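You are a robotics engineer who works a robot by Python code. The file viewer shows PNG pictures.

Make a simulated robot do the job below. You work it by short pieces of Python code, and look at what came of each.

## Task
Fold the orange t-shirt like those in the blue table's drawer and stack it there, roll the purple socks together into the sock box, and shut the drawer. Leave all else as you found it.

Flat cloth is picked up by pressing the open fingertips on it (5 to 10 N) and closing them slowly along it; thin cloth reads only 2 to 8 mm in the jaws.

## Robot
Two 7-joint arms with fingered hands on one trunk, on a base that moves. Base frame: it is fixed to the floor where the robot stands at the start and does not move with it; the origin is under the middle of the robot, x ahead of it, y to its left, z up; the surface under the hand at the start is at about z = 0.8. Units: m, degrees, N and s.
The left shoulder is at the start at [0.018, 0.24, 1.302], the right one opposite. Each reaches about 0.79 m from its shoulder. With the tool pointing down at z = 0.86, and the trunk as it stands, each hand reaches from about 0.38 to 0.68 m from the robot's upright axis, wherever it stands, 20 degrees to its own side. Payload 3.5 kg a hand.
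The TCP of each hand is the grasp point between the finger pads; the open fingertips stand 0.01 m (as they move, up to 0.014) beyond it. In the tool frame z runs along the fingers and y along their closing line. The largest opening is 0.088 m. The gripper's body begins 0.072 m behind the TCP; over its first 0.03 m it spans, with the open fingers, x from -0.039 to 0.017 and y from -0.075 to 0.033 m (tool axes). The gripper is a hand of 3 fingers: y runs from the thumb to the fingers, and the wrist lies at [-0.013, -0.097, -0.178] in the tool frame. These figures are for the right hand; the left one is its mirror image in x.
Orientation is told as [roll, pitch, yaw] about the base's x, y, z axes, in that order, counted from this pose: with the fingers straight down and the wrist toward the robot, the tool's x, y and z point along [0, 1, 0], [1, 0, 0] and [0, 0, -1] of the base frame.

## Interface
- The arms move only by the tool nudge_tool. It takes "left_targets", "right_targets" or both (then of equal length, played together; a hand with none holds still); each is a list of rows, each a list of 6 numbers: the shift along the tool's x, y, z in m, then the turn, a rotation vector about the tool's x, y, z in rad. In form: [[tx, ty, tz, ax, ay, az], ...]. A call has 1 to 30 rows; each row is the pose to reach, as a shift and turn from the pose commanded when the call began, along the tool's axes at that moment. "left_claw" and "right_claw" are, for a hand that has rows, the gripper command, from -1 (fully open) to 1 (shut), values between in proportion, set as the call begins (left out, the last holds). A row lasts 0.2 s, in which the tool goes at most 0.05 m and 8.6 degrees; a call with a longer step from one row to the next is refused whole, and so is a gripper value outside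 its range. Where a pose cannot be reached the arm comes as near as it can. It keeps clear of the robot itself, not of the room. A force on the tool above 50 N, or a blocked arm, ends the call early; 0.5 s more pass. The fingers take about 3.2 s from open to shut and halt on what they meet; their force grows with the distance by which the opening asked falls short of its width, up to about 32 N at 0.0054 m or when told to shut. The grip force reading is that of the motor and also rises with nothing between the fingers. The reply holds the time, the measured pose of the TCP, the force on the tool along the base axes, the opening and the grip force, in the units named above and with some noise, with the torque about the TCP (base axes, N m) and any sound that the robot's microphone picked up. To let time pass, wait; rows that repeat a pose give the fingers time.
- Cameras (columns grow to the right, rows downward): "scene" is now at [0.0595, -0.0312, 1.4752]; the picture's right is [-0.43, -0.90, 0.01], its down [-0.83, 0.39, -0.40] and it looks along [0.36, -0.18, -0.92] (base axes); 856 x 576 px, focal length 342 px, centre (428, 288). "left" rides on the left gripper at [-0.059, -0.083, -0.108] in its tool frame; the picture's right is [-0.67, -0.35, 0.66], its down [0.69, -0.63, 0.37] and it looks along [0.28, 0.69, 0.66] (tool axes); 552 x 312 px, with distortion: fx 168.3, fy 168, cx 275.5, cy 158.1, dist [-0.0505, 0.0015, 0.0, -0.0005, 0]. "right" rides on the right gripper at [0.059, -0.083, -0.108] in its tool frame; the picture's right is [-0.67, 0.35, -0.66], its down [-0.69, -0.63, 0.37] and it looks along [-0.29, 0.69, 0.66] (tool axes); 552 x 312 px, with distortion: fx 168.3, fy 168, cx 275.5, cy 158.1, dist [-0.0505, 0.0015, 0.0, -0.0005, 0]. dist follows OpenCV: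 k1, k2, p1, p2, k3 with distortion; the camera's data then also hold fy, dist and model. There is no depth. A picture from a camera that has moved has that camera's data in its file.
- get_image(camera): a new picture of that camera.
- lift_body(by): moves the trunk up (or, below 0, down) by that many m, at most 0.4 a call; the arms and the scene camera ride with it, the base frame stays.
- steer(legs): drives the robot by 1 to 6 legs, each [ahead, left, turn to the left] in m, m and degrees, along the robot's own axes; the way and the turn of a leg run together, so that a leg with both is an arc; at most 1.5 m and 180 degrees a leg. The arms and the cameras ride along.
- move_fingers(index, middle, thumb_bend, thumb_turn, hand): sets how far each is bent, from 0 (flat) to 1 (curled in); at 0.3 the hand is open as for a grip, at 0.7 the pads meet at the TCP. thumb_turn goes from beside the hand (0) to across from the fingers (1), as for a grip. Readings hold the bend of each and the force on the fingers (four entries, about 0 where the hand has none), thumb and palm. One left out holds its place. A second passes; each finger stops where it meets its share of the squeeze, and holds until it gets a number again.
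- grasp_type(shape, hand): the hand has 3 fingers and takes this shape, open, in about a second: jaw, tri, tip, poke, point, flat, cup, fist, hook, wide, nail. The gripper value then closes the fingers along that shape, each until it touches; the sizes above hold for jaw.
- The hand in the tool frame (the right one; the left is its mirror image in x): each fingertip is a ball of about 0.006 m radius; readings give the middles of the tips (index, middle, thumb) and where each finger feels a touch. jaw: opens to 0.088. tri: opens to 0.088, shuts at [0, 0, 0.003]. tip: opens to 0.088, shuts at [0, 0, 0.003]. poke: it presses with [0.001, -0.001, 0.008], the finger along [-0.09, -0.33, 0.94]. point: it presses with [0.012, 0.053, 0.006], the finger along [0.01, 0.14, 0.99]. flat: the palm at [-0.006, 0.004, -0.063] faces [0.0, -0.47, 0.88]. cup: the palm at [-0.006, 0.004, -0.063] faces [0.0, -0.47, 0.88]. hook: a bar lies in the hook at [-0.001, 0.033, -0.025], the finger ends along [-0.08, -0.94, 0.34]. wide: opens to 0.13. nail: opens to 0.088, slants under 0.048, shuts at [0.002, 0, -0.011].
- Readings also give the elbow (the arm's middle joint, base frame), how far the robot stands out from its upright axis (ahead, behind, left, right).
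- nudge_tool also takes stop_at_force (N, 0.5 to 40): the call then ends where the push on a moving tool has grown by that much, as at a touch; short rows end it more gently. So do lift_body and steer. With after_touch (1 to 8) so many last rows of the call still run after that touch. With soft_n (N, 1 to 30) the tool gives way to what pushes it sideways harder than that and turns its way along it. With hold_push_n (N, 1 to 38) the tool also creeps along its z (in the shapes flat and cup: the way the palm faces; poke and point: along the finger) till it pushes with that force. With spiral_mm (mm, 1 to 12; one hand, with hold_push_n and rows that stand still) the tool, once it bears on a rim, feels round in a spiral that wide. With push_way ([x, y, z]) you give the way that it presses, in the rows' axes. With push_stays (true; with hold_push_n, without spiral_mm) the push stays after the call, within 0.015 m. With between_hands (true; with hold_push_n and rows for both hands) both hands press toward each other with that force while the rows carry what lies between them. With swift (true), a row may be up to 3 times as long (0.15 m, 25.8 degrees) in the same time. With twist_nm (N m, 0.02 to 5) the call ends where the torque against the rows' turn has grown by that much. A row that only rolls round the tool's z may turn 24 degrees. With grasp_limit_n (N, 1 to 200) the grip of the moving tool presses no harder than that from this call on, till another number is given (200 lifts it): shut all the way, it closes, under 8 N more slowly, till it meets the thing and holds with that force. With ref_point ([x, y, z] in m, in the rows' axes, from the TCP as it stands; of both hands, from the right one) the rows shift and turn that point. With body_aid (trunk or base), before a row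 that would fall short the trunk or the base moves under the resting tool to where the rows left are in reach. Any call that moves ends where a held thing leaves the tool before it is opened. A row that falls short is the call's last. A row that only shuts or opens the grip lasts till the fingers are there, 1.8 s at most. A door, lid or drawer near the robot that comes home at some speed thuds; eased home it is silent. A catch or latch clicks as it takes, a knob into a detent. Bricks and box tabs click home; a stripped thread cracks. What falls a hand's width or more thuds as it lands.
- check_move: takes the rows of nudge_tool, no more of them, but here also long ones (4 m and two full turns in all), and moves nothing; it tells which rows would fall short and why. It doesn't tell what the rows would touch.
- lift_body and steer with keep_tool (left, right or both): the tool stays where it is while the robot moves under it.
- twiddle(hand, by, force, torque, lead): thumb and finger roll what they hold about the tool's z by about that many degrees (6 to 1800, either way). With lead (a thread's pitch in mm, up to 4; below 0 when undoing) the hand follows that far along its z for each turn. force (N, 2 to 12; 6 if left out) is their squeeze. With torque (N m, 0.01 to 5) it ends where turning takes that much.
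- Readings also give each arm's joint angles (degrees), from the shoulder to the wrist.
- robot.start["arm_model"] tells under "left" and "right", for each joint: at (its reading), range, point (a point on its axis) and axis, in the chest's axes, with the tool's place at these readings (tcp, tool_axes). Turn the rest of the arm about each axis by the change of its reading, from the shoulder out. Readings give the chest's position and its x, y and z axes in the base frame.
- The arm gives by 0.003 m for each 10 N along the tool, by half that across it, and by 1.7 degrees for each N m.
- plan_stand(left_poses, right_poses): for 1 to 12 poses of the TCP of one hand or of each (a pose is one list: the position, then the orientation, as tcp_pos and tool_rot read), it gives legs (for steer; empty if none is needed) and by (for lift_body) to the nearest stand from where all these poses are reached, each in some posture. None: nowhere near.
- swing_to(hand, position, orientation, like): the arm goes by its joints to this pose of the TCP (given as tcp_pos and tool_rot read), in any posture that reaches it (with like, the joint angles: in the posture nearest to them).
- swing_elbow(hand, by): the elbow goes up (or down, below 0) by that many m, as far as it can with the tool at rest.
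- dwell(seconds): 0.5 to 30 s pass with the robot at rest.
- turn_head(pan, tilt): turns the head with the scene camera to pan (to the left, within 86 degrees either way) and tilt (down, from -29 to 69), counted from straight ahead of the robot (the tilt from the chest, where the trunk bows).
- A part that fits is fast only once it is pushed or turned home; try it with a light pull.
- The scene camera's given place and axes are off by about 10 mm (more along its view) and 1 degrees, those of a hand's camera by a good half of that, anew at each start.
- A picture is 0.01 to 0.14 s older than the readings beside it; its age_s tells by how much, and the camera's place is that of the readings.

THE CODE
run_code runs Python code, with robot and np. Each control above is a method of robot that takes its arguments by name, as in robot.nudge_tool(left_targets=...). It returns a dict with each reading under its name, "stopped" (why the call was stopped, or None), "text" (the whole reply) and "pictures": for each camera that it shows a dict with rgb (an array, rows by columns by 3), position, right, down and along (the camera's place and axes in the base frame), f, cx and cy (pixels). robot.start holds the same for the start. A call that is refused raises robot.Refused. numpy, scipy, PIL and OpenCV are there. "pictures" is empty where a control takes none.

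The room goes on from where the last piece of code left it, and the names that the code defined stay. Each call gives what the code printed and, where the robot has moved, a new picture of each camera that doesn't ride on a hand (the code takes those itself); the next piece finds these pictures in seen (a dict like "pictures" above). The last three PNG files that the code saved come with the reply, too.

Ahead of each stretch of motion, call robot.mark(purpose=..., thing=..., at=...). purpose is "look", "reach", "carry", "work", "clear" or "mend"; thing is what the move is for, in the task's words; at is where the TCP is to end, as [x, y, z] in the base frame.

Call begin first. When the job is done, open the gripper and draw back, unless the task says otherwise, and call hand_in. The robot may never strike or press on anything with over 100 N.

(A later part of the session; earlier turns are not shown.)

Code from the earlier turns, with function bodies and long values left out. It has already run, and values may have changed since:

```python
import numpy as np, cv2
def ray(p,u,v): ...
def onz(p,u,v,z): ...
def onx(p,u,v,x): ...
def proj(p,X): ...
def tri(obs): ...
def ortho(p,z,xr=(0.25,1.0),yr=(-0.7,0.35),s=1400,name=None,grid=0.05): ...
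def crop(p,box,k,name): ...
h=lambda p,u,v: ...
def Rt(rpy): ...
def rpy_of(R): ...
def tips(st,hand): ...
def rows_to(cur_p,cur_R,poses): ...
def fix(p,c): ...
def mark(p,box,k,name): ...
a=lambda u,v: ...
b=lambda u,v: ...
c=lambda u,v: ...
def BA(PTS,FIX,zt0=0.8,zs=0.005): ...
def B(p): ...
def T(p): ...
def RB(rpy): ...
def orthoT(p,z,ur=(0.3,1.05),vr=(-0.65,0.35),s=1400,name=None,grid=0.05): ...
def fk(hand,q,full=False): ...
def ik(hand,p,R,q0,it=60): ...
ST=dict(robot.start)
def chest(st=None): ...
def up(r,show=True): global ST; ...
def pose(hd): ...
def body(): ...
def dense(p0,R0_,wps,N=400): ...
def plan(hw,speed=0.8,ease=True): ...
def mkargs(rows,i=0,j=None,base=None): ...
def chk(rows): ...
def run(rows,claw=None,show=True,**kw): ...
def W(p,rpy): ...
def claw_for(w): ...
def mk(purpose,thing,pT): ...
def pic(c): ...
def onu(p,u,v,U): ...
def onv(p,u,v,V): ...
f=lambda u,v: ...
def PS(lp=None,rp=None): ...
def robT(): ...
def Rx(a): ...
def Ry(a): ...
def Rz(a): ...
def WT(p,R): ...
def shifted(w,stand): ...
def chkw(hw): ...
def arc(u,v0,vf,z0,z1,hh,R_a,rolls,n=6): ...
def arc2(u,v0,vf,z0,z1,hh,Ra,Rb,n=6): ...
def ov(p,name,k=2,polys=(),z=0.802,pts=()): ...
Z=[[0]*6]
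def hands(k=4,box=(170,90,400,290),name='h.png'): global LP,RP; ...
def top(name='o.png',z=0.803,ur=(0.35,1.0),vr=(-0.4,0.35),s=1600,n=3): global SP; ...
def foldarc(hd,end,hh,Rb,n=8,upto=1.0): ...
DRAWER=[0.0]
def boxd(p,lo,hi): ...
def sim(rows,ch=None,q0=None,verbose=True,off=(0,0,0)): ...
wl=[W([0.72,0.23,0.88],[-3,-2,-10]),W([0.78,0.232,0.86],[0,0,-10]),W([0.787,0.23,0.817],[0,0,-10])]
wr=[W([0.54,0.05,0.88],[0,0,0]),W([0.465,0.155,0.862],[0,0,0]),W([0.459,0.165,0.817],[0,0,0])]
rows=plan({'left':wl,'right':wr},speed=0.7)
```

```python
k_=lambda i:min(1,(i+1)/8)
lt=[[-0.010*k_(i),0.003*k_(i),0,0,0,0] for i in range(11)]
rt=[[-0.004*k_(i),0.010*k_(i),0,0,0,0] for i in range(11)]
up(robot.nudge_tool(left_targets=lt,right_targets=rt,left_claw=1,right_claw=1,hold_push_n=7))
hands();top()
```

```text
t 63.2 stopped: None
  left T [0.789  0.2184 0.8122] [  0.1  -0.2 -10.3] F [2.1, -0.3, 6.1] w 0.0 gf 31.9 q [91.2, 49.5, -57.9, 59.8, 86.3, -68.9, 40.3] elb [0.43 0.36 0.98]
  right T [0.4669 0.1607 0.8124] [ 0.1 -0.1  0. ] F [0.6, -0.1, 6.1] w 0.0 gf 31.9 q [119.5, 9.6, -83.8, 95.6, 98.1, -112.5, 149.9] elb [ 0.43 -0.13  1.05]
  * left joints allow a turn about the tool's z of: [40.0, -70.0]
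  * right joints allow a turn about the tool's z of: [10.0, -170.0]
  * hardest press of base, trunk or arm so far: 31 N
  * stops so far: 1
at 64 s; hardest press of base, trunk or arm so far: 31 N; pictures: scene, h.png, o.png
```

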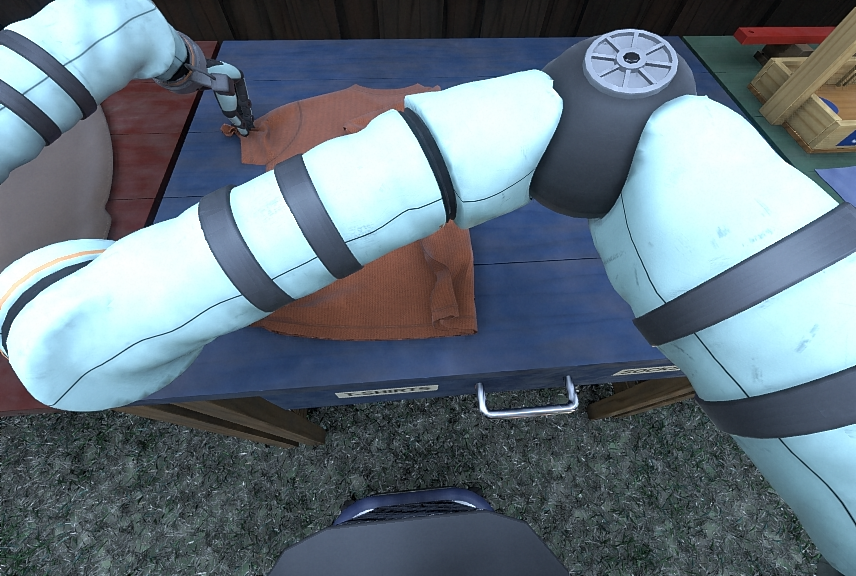

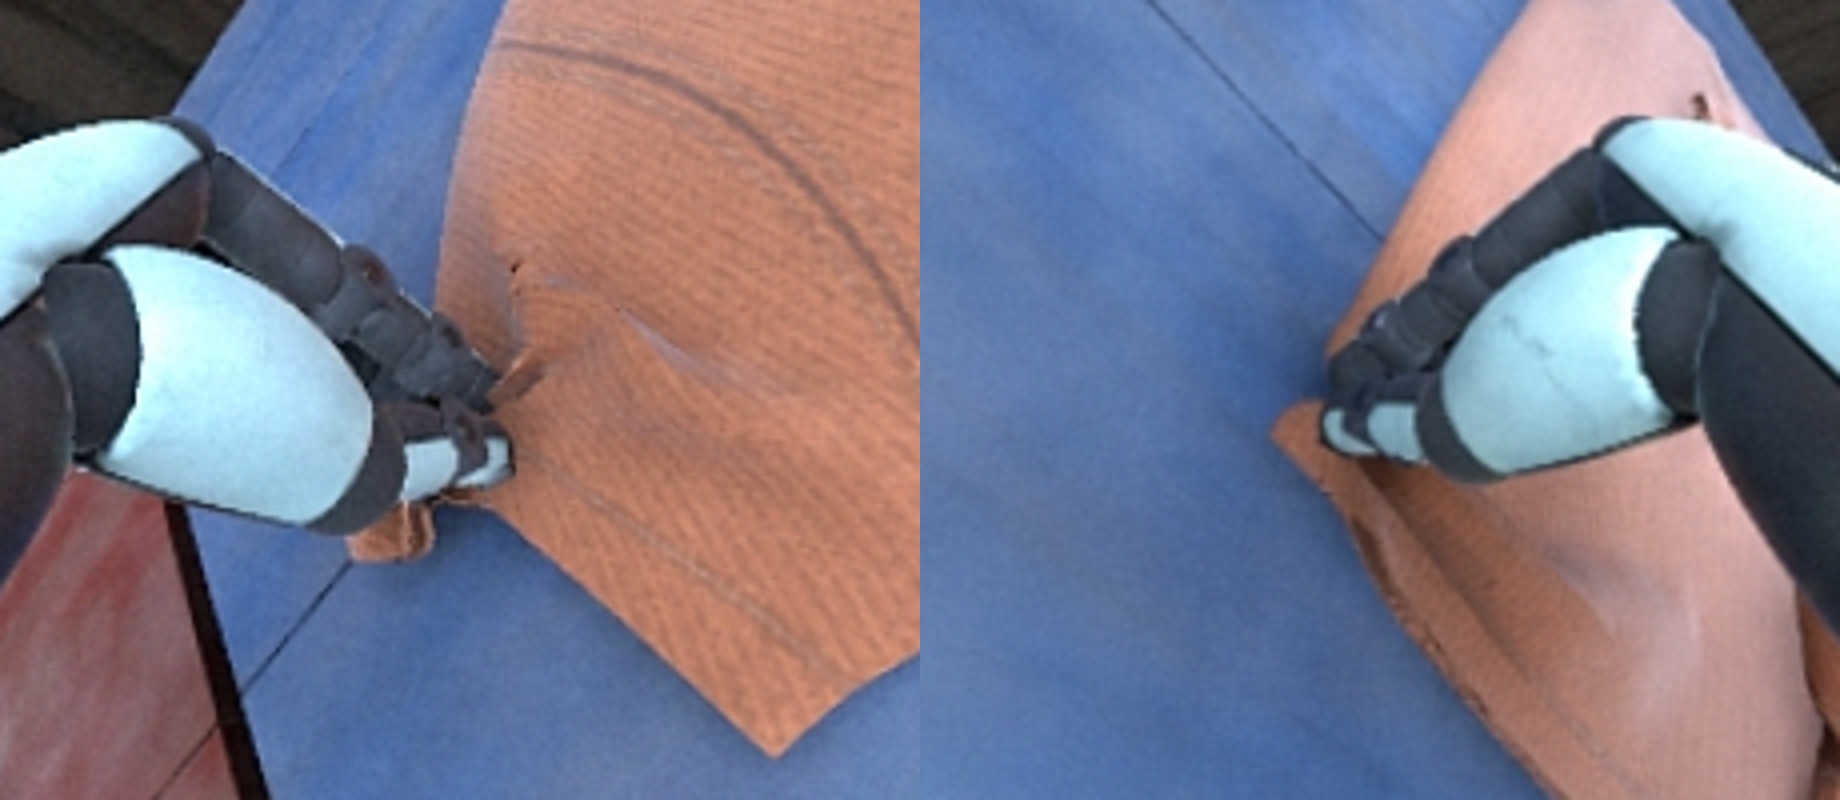

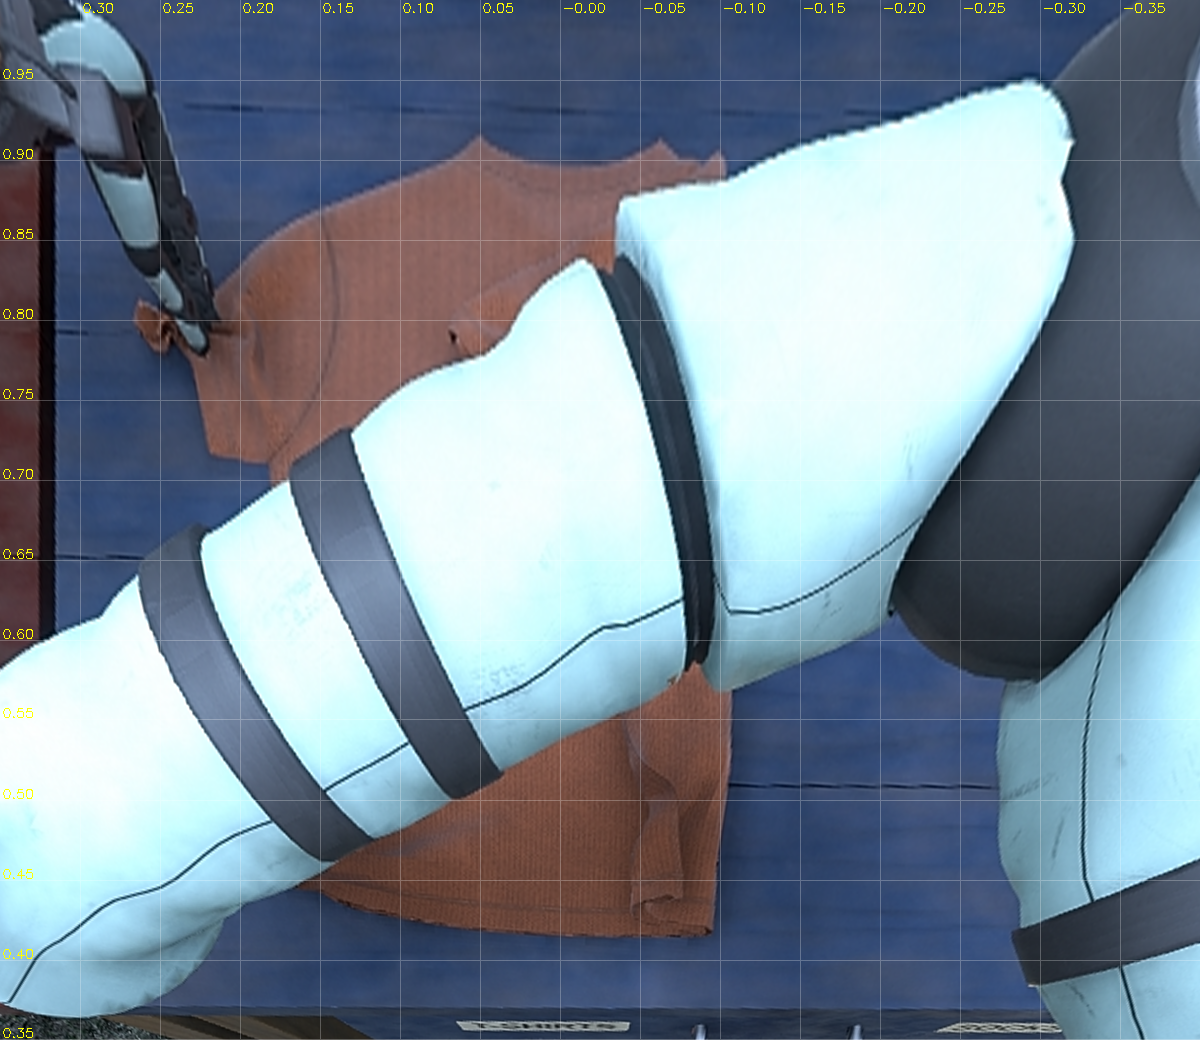

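```python
far=[(0.195,0.055,0,-3),(0.155,0.083,0,-6),(0.115,0.09,3,-8),(0.073,0.082,8,-12),(0.038,0.05,16,-18)]
near=[(0.147,0.033,6),(0.123,0.046,17),(0.099,0.048,29),(0.074,0.045,40),(0.057,0.033,48)]
wr=[WT([0.465,v,0.806+h_],Rx(r_)@Rt([0,0,0])) for v,h_,r_ in near]
wl=[W([0.787,v,0.806+h_],[r_,p_,-7]) for v,h_,r_,p_ in far]
rows=plan({'left':wl,'right':wr},speed=0.45);s_=sim(rows)
if chk(rows) and s_['ok']:
    mk('work','orange t-shirt',[0.787,0.002,0.83])
    run(rows);top();hands(2,(60,0,500,312));orthoT(RP,0.806,(0.38,1.0),(-0.2,0.2),1600,'a.png')
```

```text
left worst [0.    0.052 6.   ] clear (np.float64(0.089), 14, 'cam') q [103.  29. -72.  65.  56. -83.  82.] elbow [0.46 0.25 1.  ]
right worst [0.    0.041 1.   ] clear (np.float64(0.079), 14, 'elbow') q [ 86.  48. -72. 138.  45. -80. 156.] elbow [ 0.42 -0.37  0.94]
check 15 rows: every row is in reach
t 67.7 stopped: None
  left T [0.7871 0.0367 0.8547] [ 16.1 -18.1  -6.9] F [0.3, -0.2, 1.4] w 0.0 gf 32.2 q [102.5, 29.9, -70.8, 66.4, 55.2, -83.4, 82.3] elb [0.46 0.24 1.  ]
  right T [0.4664 0.0563 0.8365] [47.8  0.   0.3] F [0.6, -0.3, 2.9] w 0.0 gf 32.2 q [84.0, 47.3, -69.9, 137.0, 46.2, -81.2, 154.4] elb [ 0.42 -0.37  0.94]
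  * left joints allow a turn about the tool's z of: [80.0, -50.0]
  * right joints allow a turn about the tool's z of: [20.0, -340.0]
  * hardest press of base, trunk or arm so far: 31 N
  * stops so far: 1
at 68 s; hardest press of base, trunk or arm so far: 31 N; pictures: scene, o.png, h.png, a.png
```

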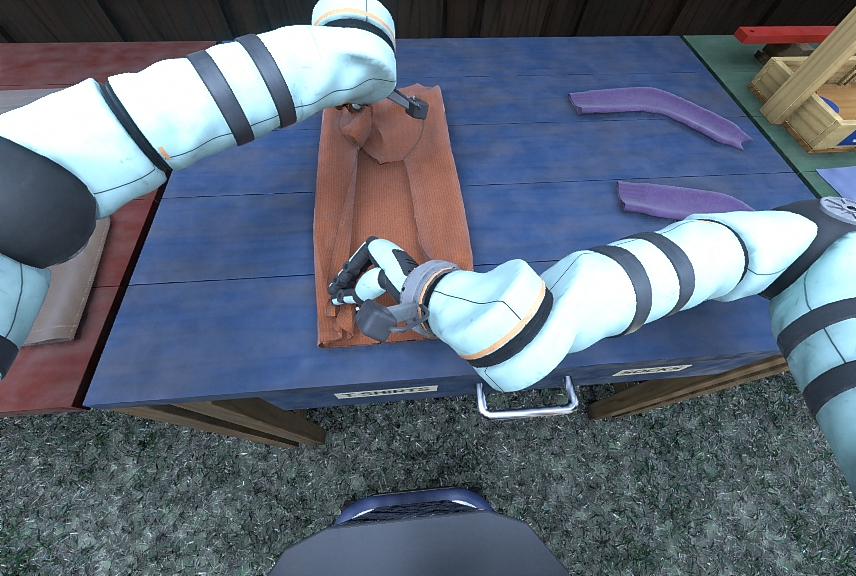

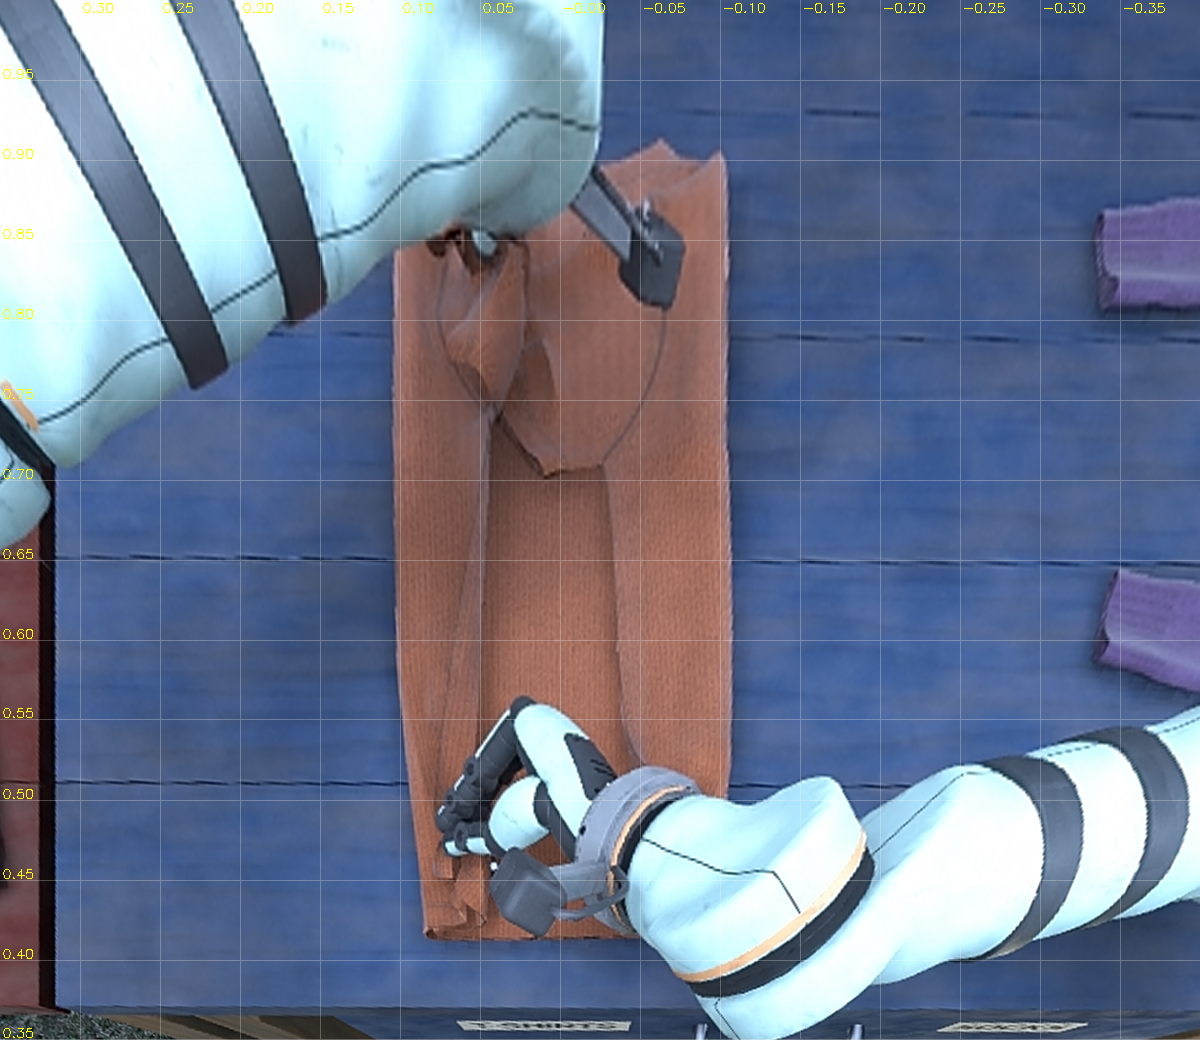

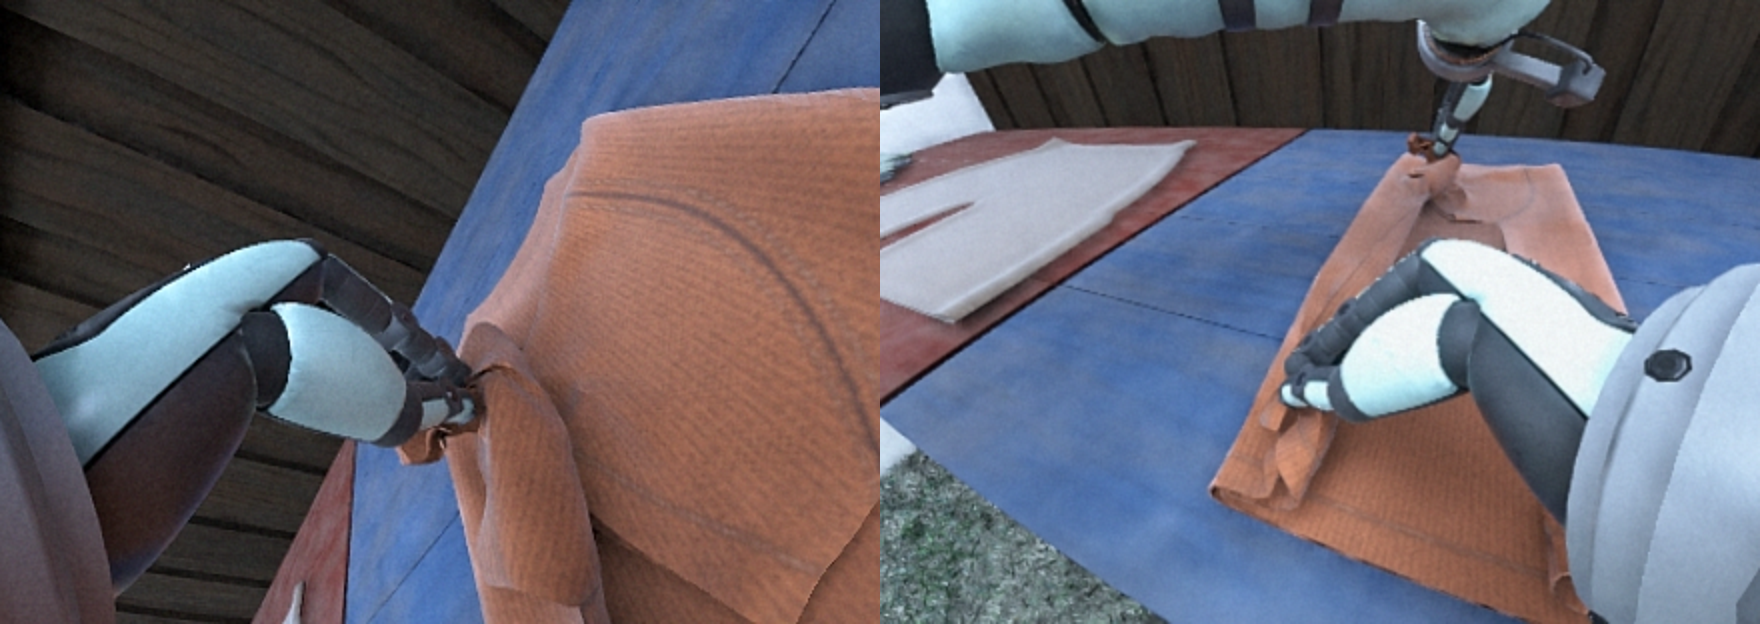

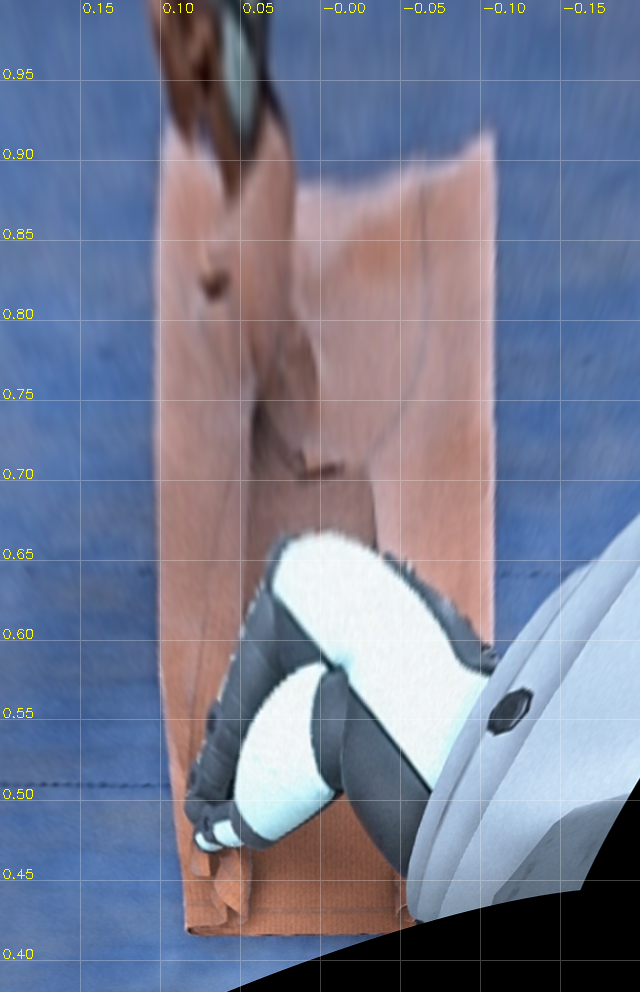

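```python
wr=[WT([0.465,0.047,0.836],Rx(50)@Rt([0,0,0])),WT([0.465,0.041,0.828],Rx(54)@Rt([0,0,0]))]
wl=[W([0.787,0.008,0.855],[20,-18,-7]),W([0.787,-0.014,0.831],[26,-18,-7])]
rows=plan({'left':wl,'right':wr},speed=0.35);s_=sim(rows)
if chk(rows) and s_['ok']:
    run(rows);top();hands(2,(60,0,500,312))
```

```text
left worst [0.    0.013 3.   ] clear (np.float64(0.048), 4, 'cam') q [106.  12. -76.  46.  52. -85.  81.] elbow [0.45 0.15 0.98]
right worst [0.   0.04 0.  ] clear (np.float64(0.048), 4, 'elbow') q [ 76.  52. -69. 139.  35. -72. 154.] elbow [ 0.4  -0.4   0.91]
check 5 rows: every row is in reach
t 70.0 stopped: None
  left T [ 0.7869 -0.0127  0.8299] [ 25.8 -17.8  -7.2] F [-1.1, -0.7, 2.8] w 0.0 gf 31.7 q [105.3, 13.6, -75.0, 47.3, 51.7, -85.8, 81.2] elb [0.45 0.16 0.98]
  right T [0.4647 0.0414 0.8282] [54.  -0.1 -0.1] F [1.1, 0.2, 4.4] w 0.0 gf 32.1 q [73.0, 49.9, -65.7, 138.7, 36.2, -73.8, 150.7] elb [ 0.39 -0.39  0.9 ]
  * left joints allow a turn about the tool's z of: [60.0, -20.0]
  * right joints allow a turn about the tool's z of: [30.0, -170.0]
  * hardest press of base, trunk or arm so far: 31 N
  * stops so far: 1
at 70 s; hardest press of base, trunk or arm so far: 31 N; pictures: scene, o.png, h.png
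```

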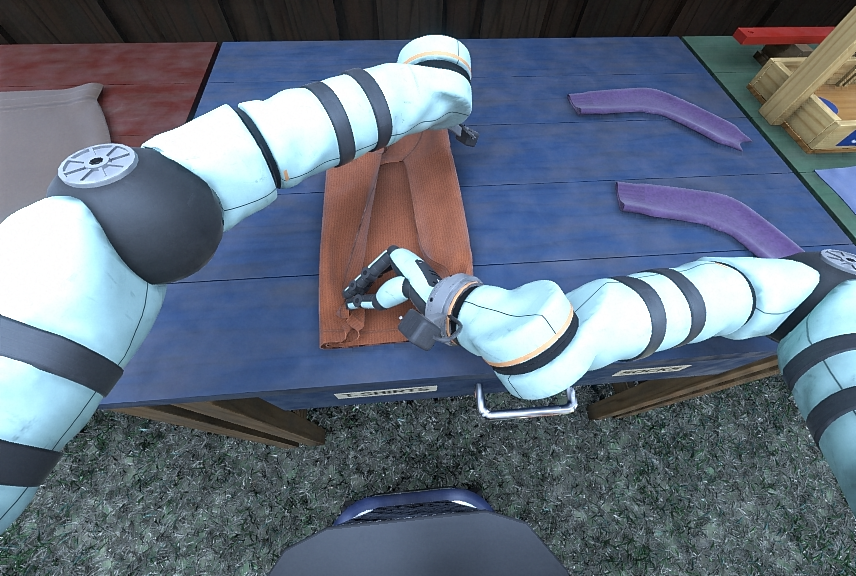

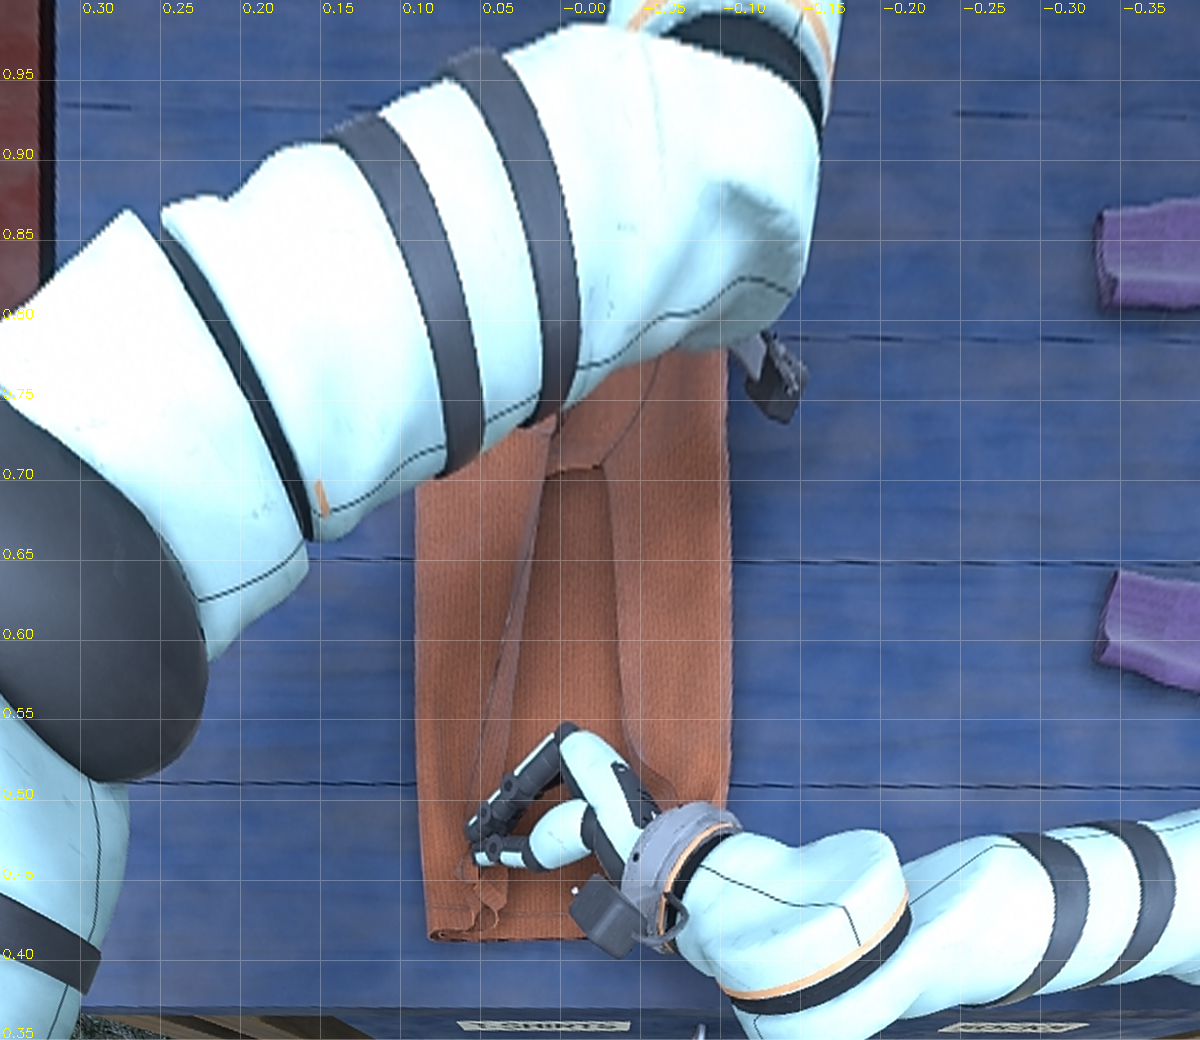

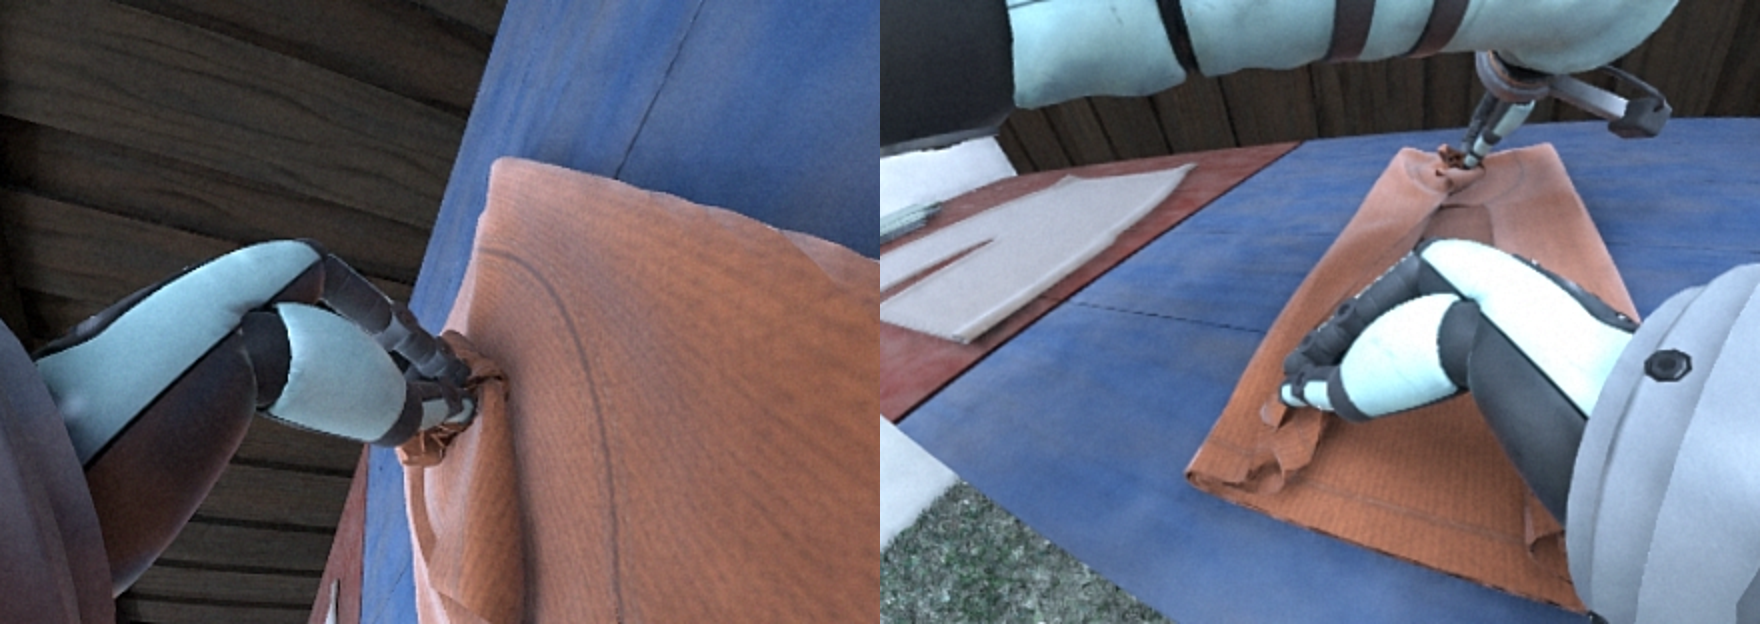

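```python
mk('clear','orange t-shirt',[0.787,-0.05,0.83])
up(robot.nudge_tool(left_targets=Z,right_targets=Z,left_claw=claw_for(0.036),right_claw=claw_for(0.036)),False)
wl=[W([0.787,-0.03,0.828],[25,-18,-7]),W([0.787,-0.055,0.829],[22,-18,-7]),W([0.78,-0.03,0.875],[10,-14,-9]),W([0.775,0.05,0.885],[0,-10,-12]),W([0.77,0.075,0.875],[0,-10,-12])]
wr=[WT([0.467,0.026,0.8235],Rx(50)@Rt([0,0,0])),WT([0.472,0.002,0.825],Rx(43)@Rt([0,0,0])),W([0.54,-0.06,0.865],[25,0,6]),W([0.68,-0.11,0.885],[5,-8,12]),W([0.77,-0.087,0.875],[0,-10,12])]
rows=plan({'left':wl,'right':wr},speed=0.6);s_=sim(rows)
if chk(rows) and s_['ok']:
    mk('reach','orange t-shirt',[0.875,-0.085,0.815])
    run(rows);top();hands(2,(60,0,500,312))
print(PS([([0.875,0.073,0.815],[0,0,-12])],[([0.875,-0.085,0.815],[0,0,12])]))
```

```text
left worst [ 0.     0.026 12.   ] clear (np.float64(0.047), 0, 'cam') q [ 97.  42. -59.  73.  72. -74.  65.] elbow [0.45 0.32 0.99]
right worst [ 0.     0.013 14.   ] clear (np.float64(0.04), 0, 'elbow') q [104.  46. -72.  74.  77. -66.  67.] elbow [ 0.45 -0.33  1.03]
check 16 rows: every row is in reach
t 75.5 stopped: None
  left T [0.7699 0.0752 0.876 ] [  0.5 -10.1 -11.8] F [0.8, 1.1, -0.2] w 0.0359 gf 0.1 q [97.3, 42.2, -59.0, 74.2, 72.0, -75.1, 65.6] elb [0.44 0.32 1.  ]
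  right T [ 0.7703 -0.0865  0.8738] [ 0.2 -9.8 12. ] F [-0.1, 0.7, -0.3] w 0.0363 gf 0.0 q [103.1, 45.4, -70.4, 74.0, 76.7, -67.2, 66.4] elb [ 0.44 -0.33  1.02]
  * left joints allow a turn about the tool's z of: [70.0, -80.0]
  * right joints allow a turn about the tool's z of: [80.0, -70.0]
  * hardest press of base, trunk or arm so far: 31 N
  * stops so far: 1
legs: [[0.15, 0.0, 0.0]] by: 0.0
at 76 s; hardest press of base, trunk or arm so far: 31 N; pictures: scene, o.png, h.png
```

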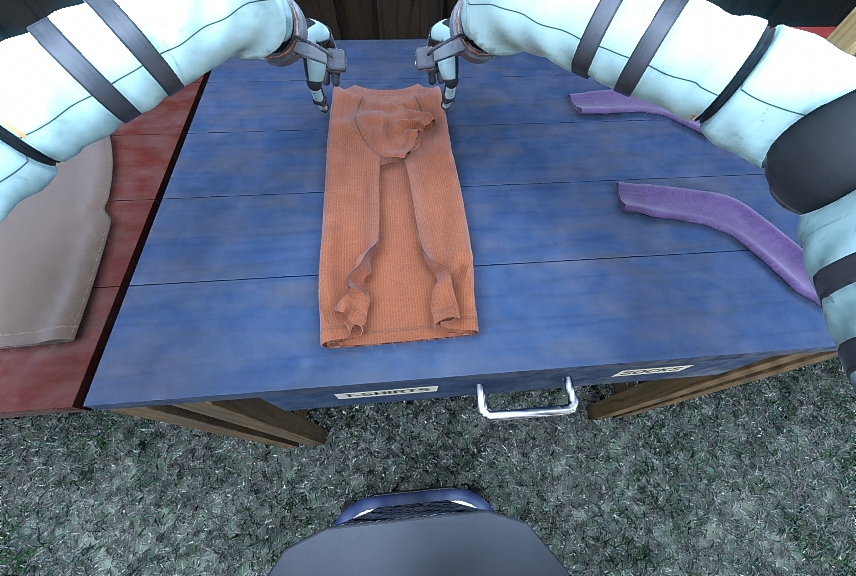

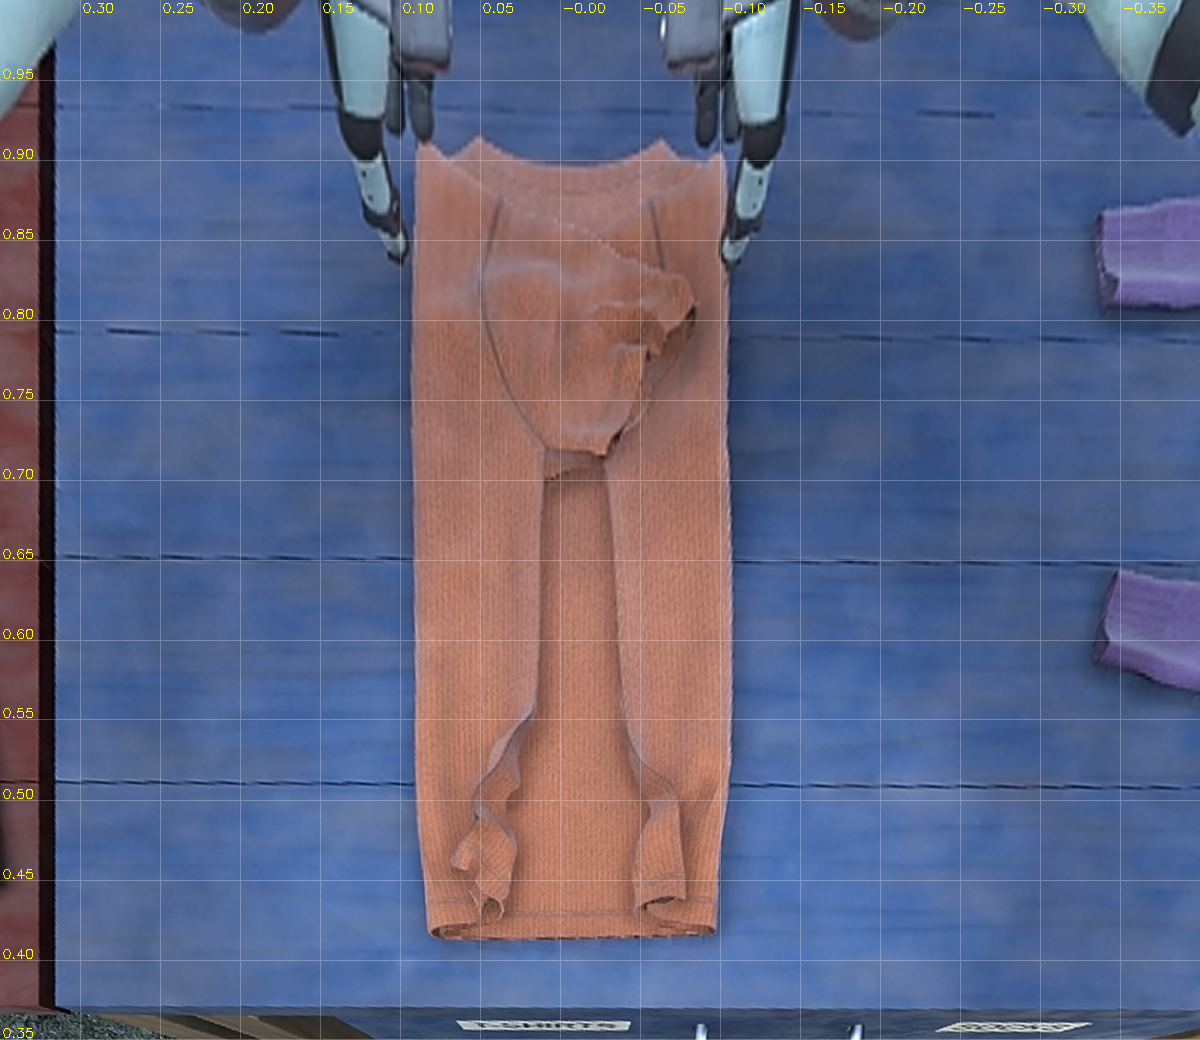

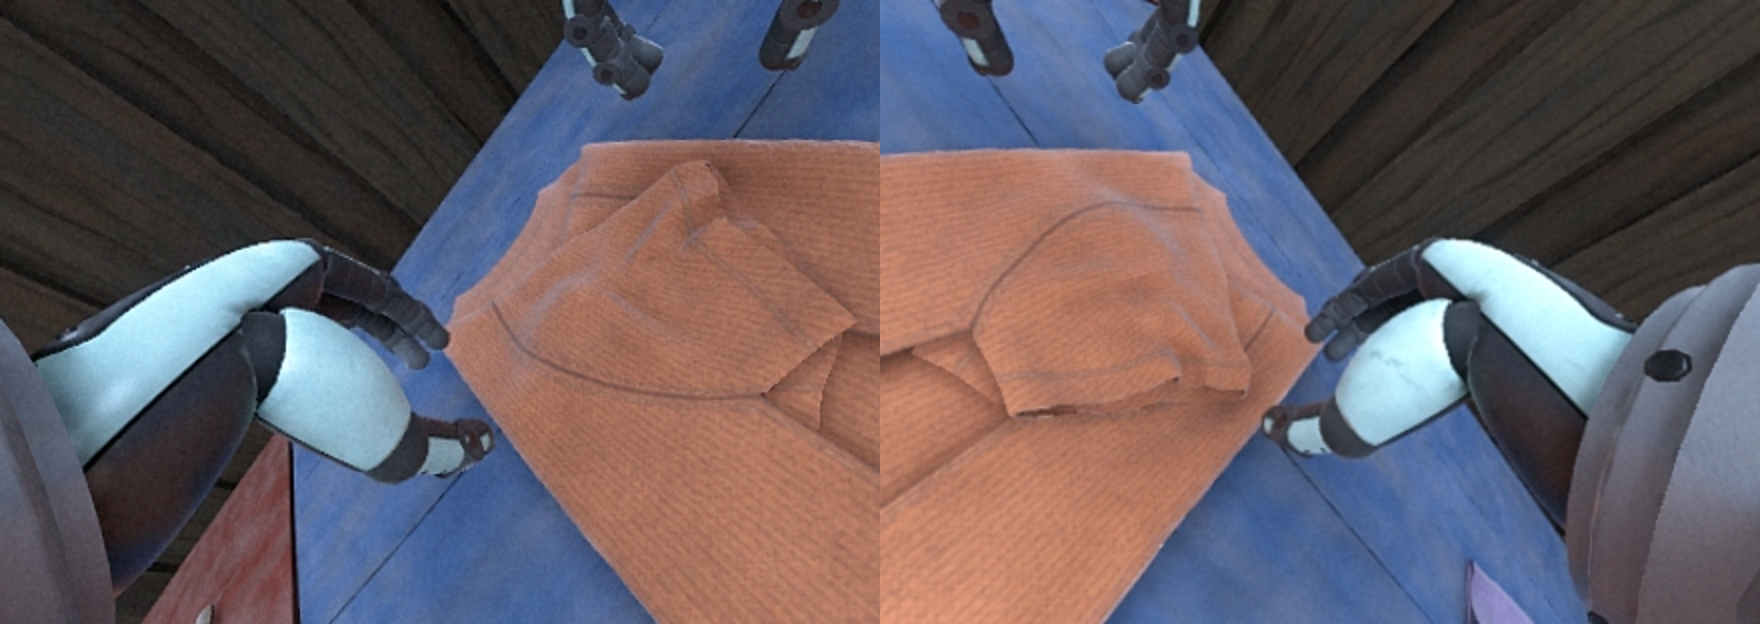

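```python
mk('reach','orange t-shirt',[0.866,-0.085,0.815])
up(robot.steer(legs=[[0.11,0.0,0.0]]));print(robT())
hands(3,(120,40,440,290))
orthoT(RP,0.806,(0.78,0.96),(-0.15,0.13),3000,'a.png',0.02);orthoT(LP,0.806,(0.78,0.96),(-0.15,0.13),3000,'b.png',0.02)
```

```text
t 77.4 stopped: None
  left T [0.8789 0.075  0.8763] [  0.  -10.1 -11.8] F [1.8, -1.1, 1.5] w 0.0359 gf 0.1 q [97.1, 42.4, -58.8, 74.4, 72.2, -74.9, 65.7] elb [0.55 0.32 1.  ]
  right T [ 0.8798 -0.0866  0.8744] [ 0.2 -9.8 12. ] F [1.4, 2.1, 0.6] w 0.0363 gf 0.1 q [103.1, 45.5, -70.4, 74.1, 76.7, -67.3, 66.5] elb [ 0.55 -0.33  1.02]
  * hardest press of base, trunk or arm so far: 31 N
  * stops so far: 1
(array([ 0.131 , -0.0047]), 0.0)
at 77 s; hardest press of base, trunk or arm so far: 31 N; pictures: scene, h.png, a.png, b.png
```

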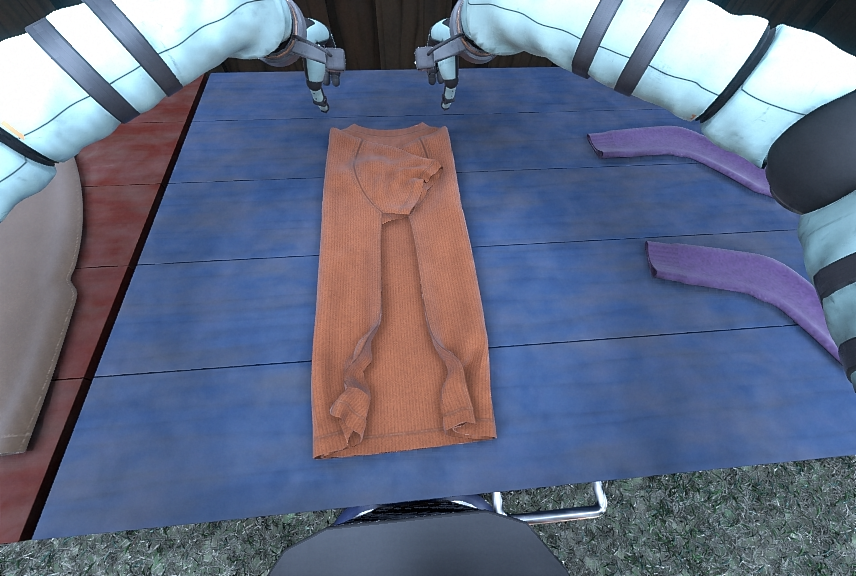

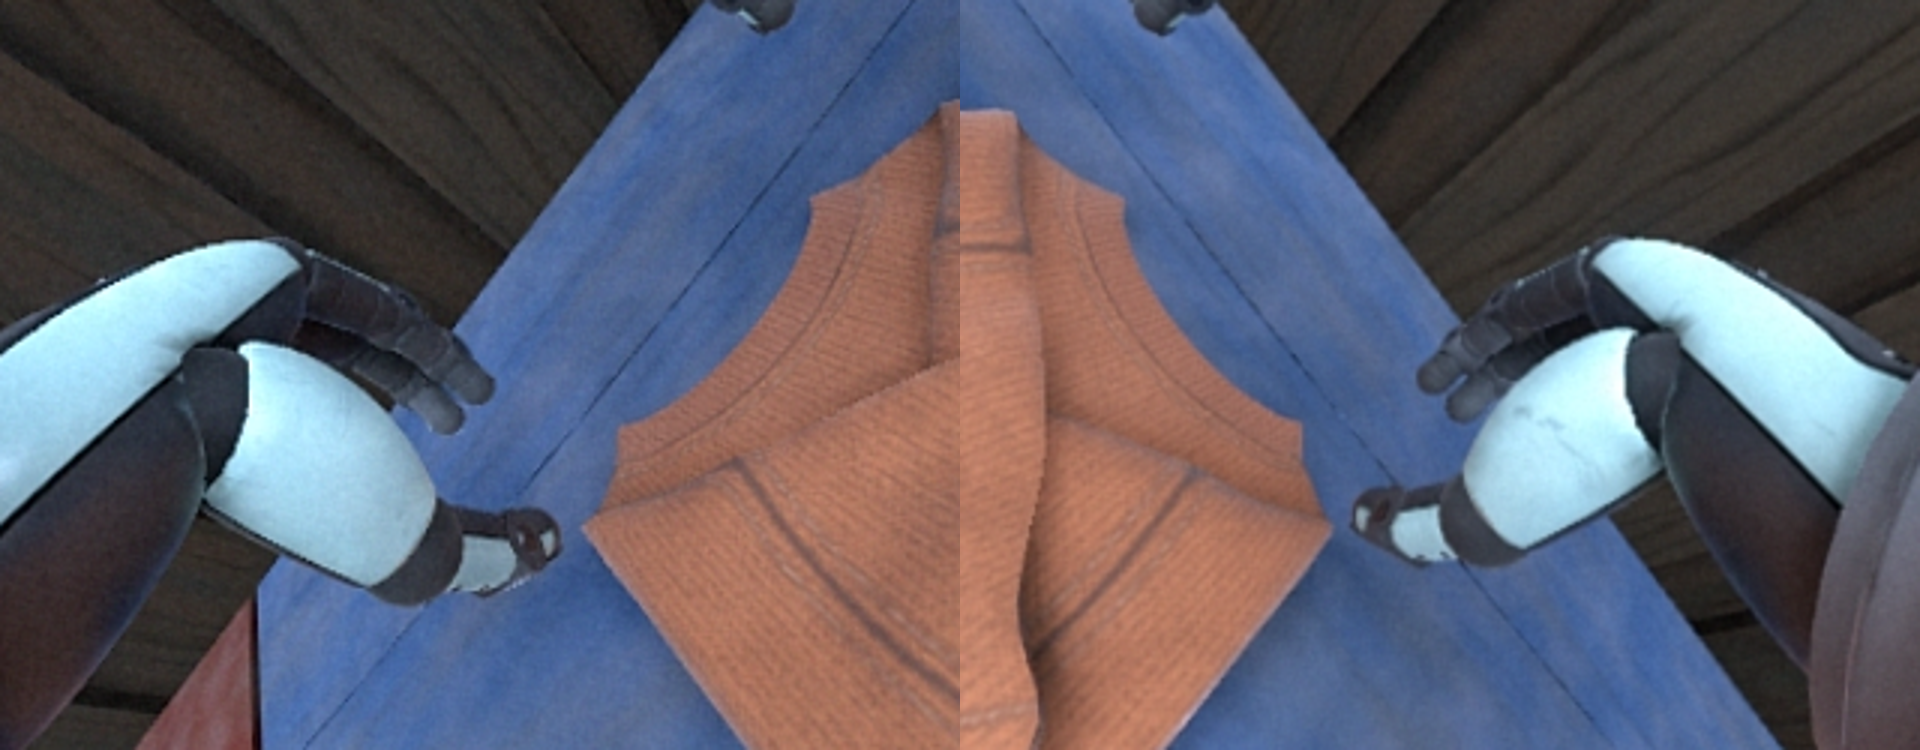

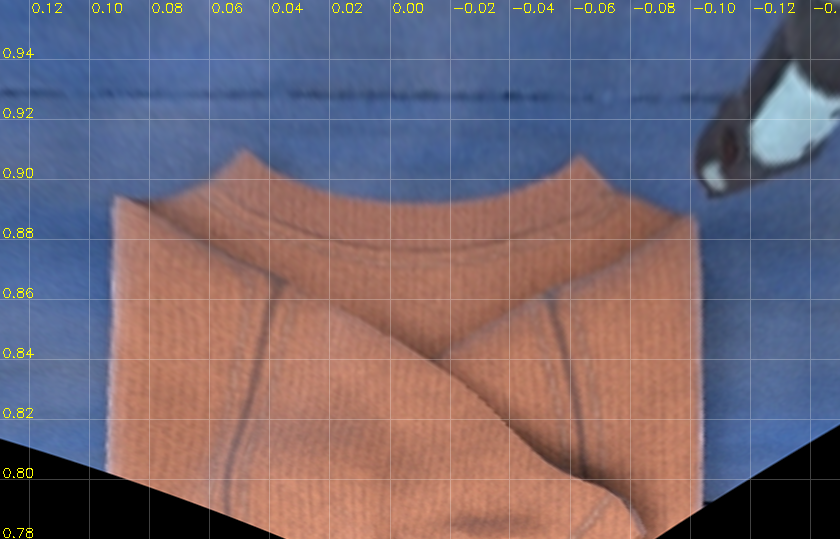

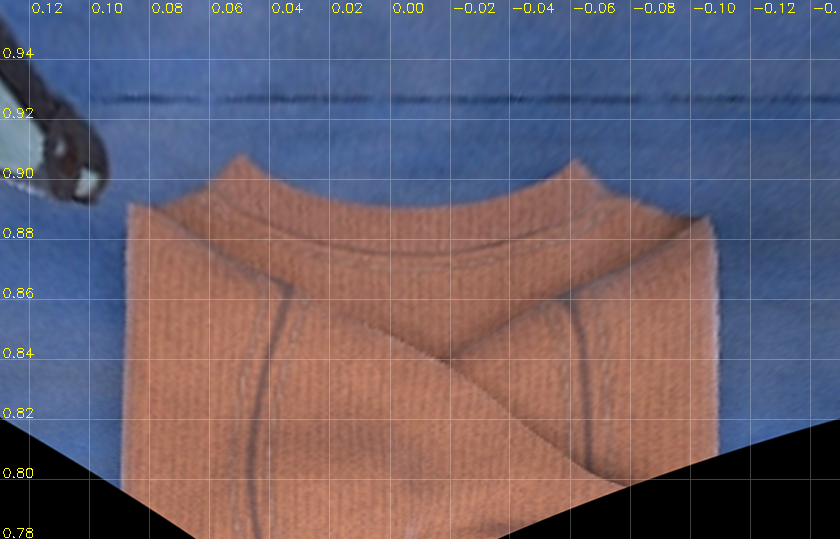

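```python
rows=plan({'left':[W([0.862,0.072,0.84],[0,0,-12]),W([0.862,0.072,0.817],[0,0,-12])],'right':[W([0.859,-0.086,0.84],[0,0,12]),W([0.859,-0.086,0.817],[0,0,12])]},speed=0.6)
s_=sim(rows)
if chk(rows) and s_['ok']:
    run(rows)
    up(robot.nudge_tool(left_targets=Z*7,right_targets=Z*7,hold_push_n=7))
    hands(name='h0.png')
```

```text
left worst [0.    0.049 0.   ] clear (np.float64(0.1), 3, 'cam') q [ 95.  38. -61.  69.  79. -78.  63.] elbow [0.56 0.3  0.97]
right worst [0.    0.029 3.   ] clear (np.float64(0.1), 3, 'cam') q [100.  43. -72.  71.  84. -71.  64.] elbow [ 0.56 -0.32  1.  ]
check 4 rows: every row is in reach
t 79.2 stopped: None
  left T [0.8622 0.0722 0.8165] [  0.2  -0.1 -11.8] F [-0.3, 0.6, 1.1] w 0.0359 gf 0.1 q [94.9, 38.5, -60.4, 69.2, 78.2, -78.5, 63.4] elb [0.56 0.3  0.98]
  right T [ 0.8596 -0.0868  0.8164] [ 0.  0. 12.] F [1.1, -0.9, 1.9] w 0.0363 gf 0.1 q [100.3, 42.3, -71.8, 70.6, 83.4, -71.2, 64.1] elb [ 0.55 -0.32  1.  ]
  * left joints allow a turn about the tool's z of: [60.0, -70.0]
  * right joints allow a turn about the tool's z of: [70.0, -60.0]
  * hardest press of base, trunk or arm so far: 31 N
  * stops so far: 1
t 81.1 stopped: None
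  left T [0.8618 0.0727 0.8126] [  0.3   0.  -11.9] F [0.4, 0.4, 7.7] w 0.0359 gf 0.1 q [94.5, 38.1, -60.4, 68.4, 77.9, -78.0, 62.8] elb [0.56 0.3  0.97]
  right T [ 0.8584 -0.087   0.8124] [ 0.   0.1 12. ] F [1.4, 0.2, 6.5] w 0.0363 gf 0.1 q [99.8, 42.0, -71.8, 70.3, 83.0, -70.8, 63.9] elb [ 0.55 -0.32  1.  ]
  * left joints allow a turn about the tool's z of: [60.0, -70.0]
  * right joints allow a turn about the tool's z of: [70.0, -60.0]
  * hardest press of base, trunk or arm so far: 31 N
  * stops so far: 1
at 81 s; hardest press of base, trunk or arm so far: 31 N; pictures: scene, h0.png
```

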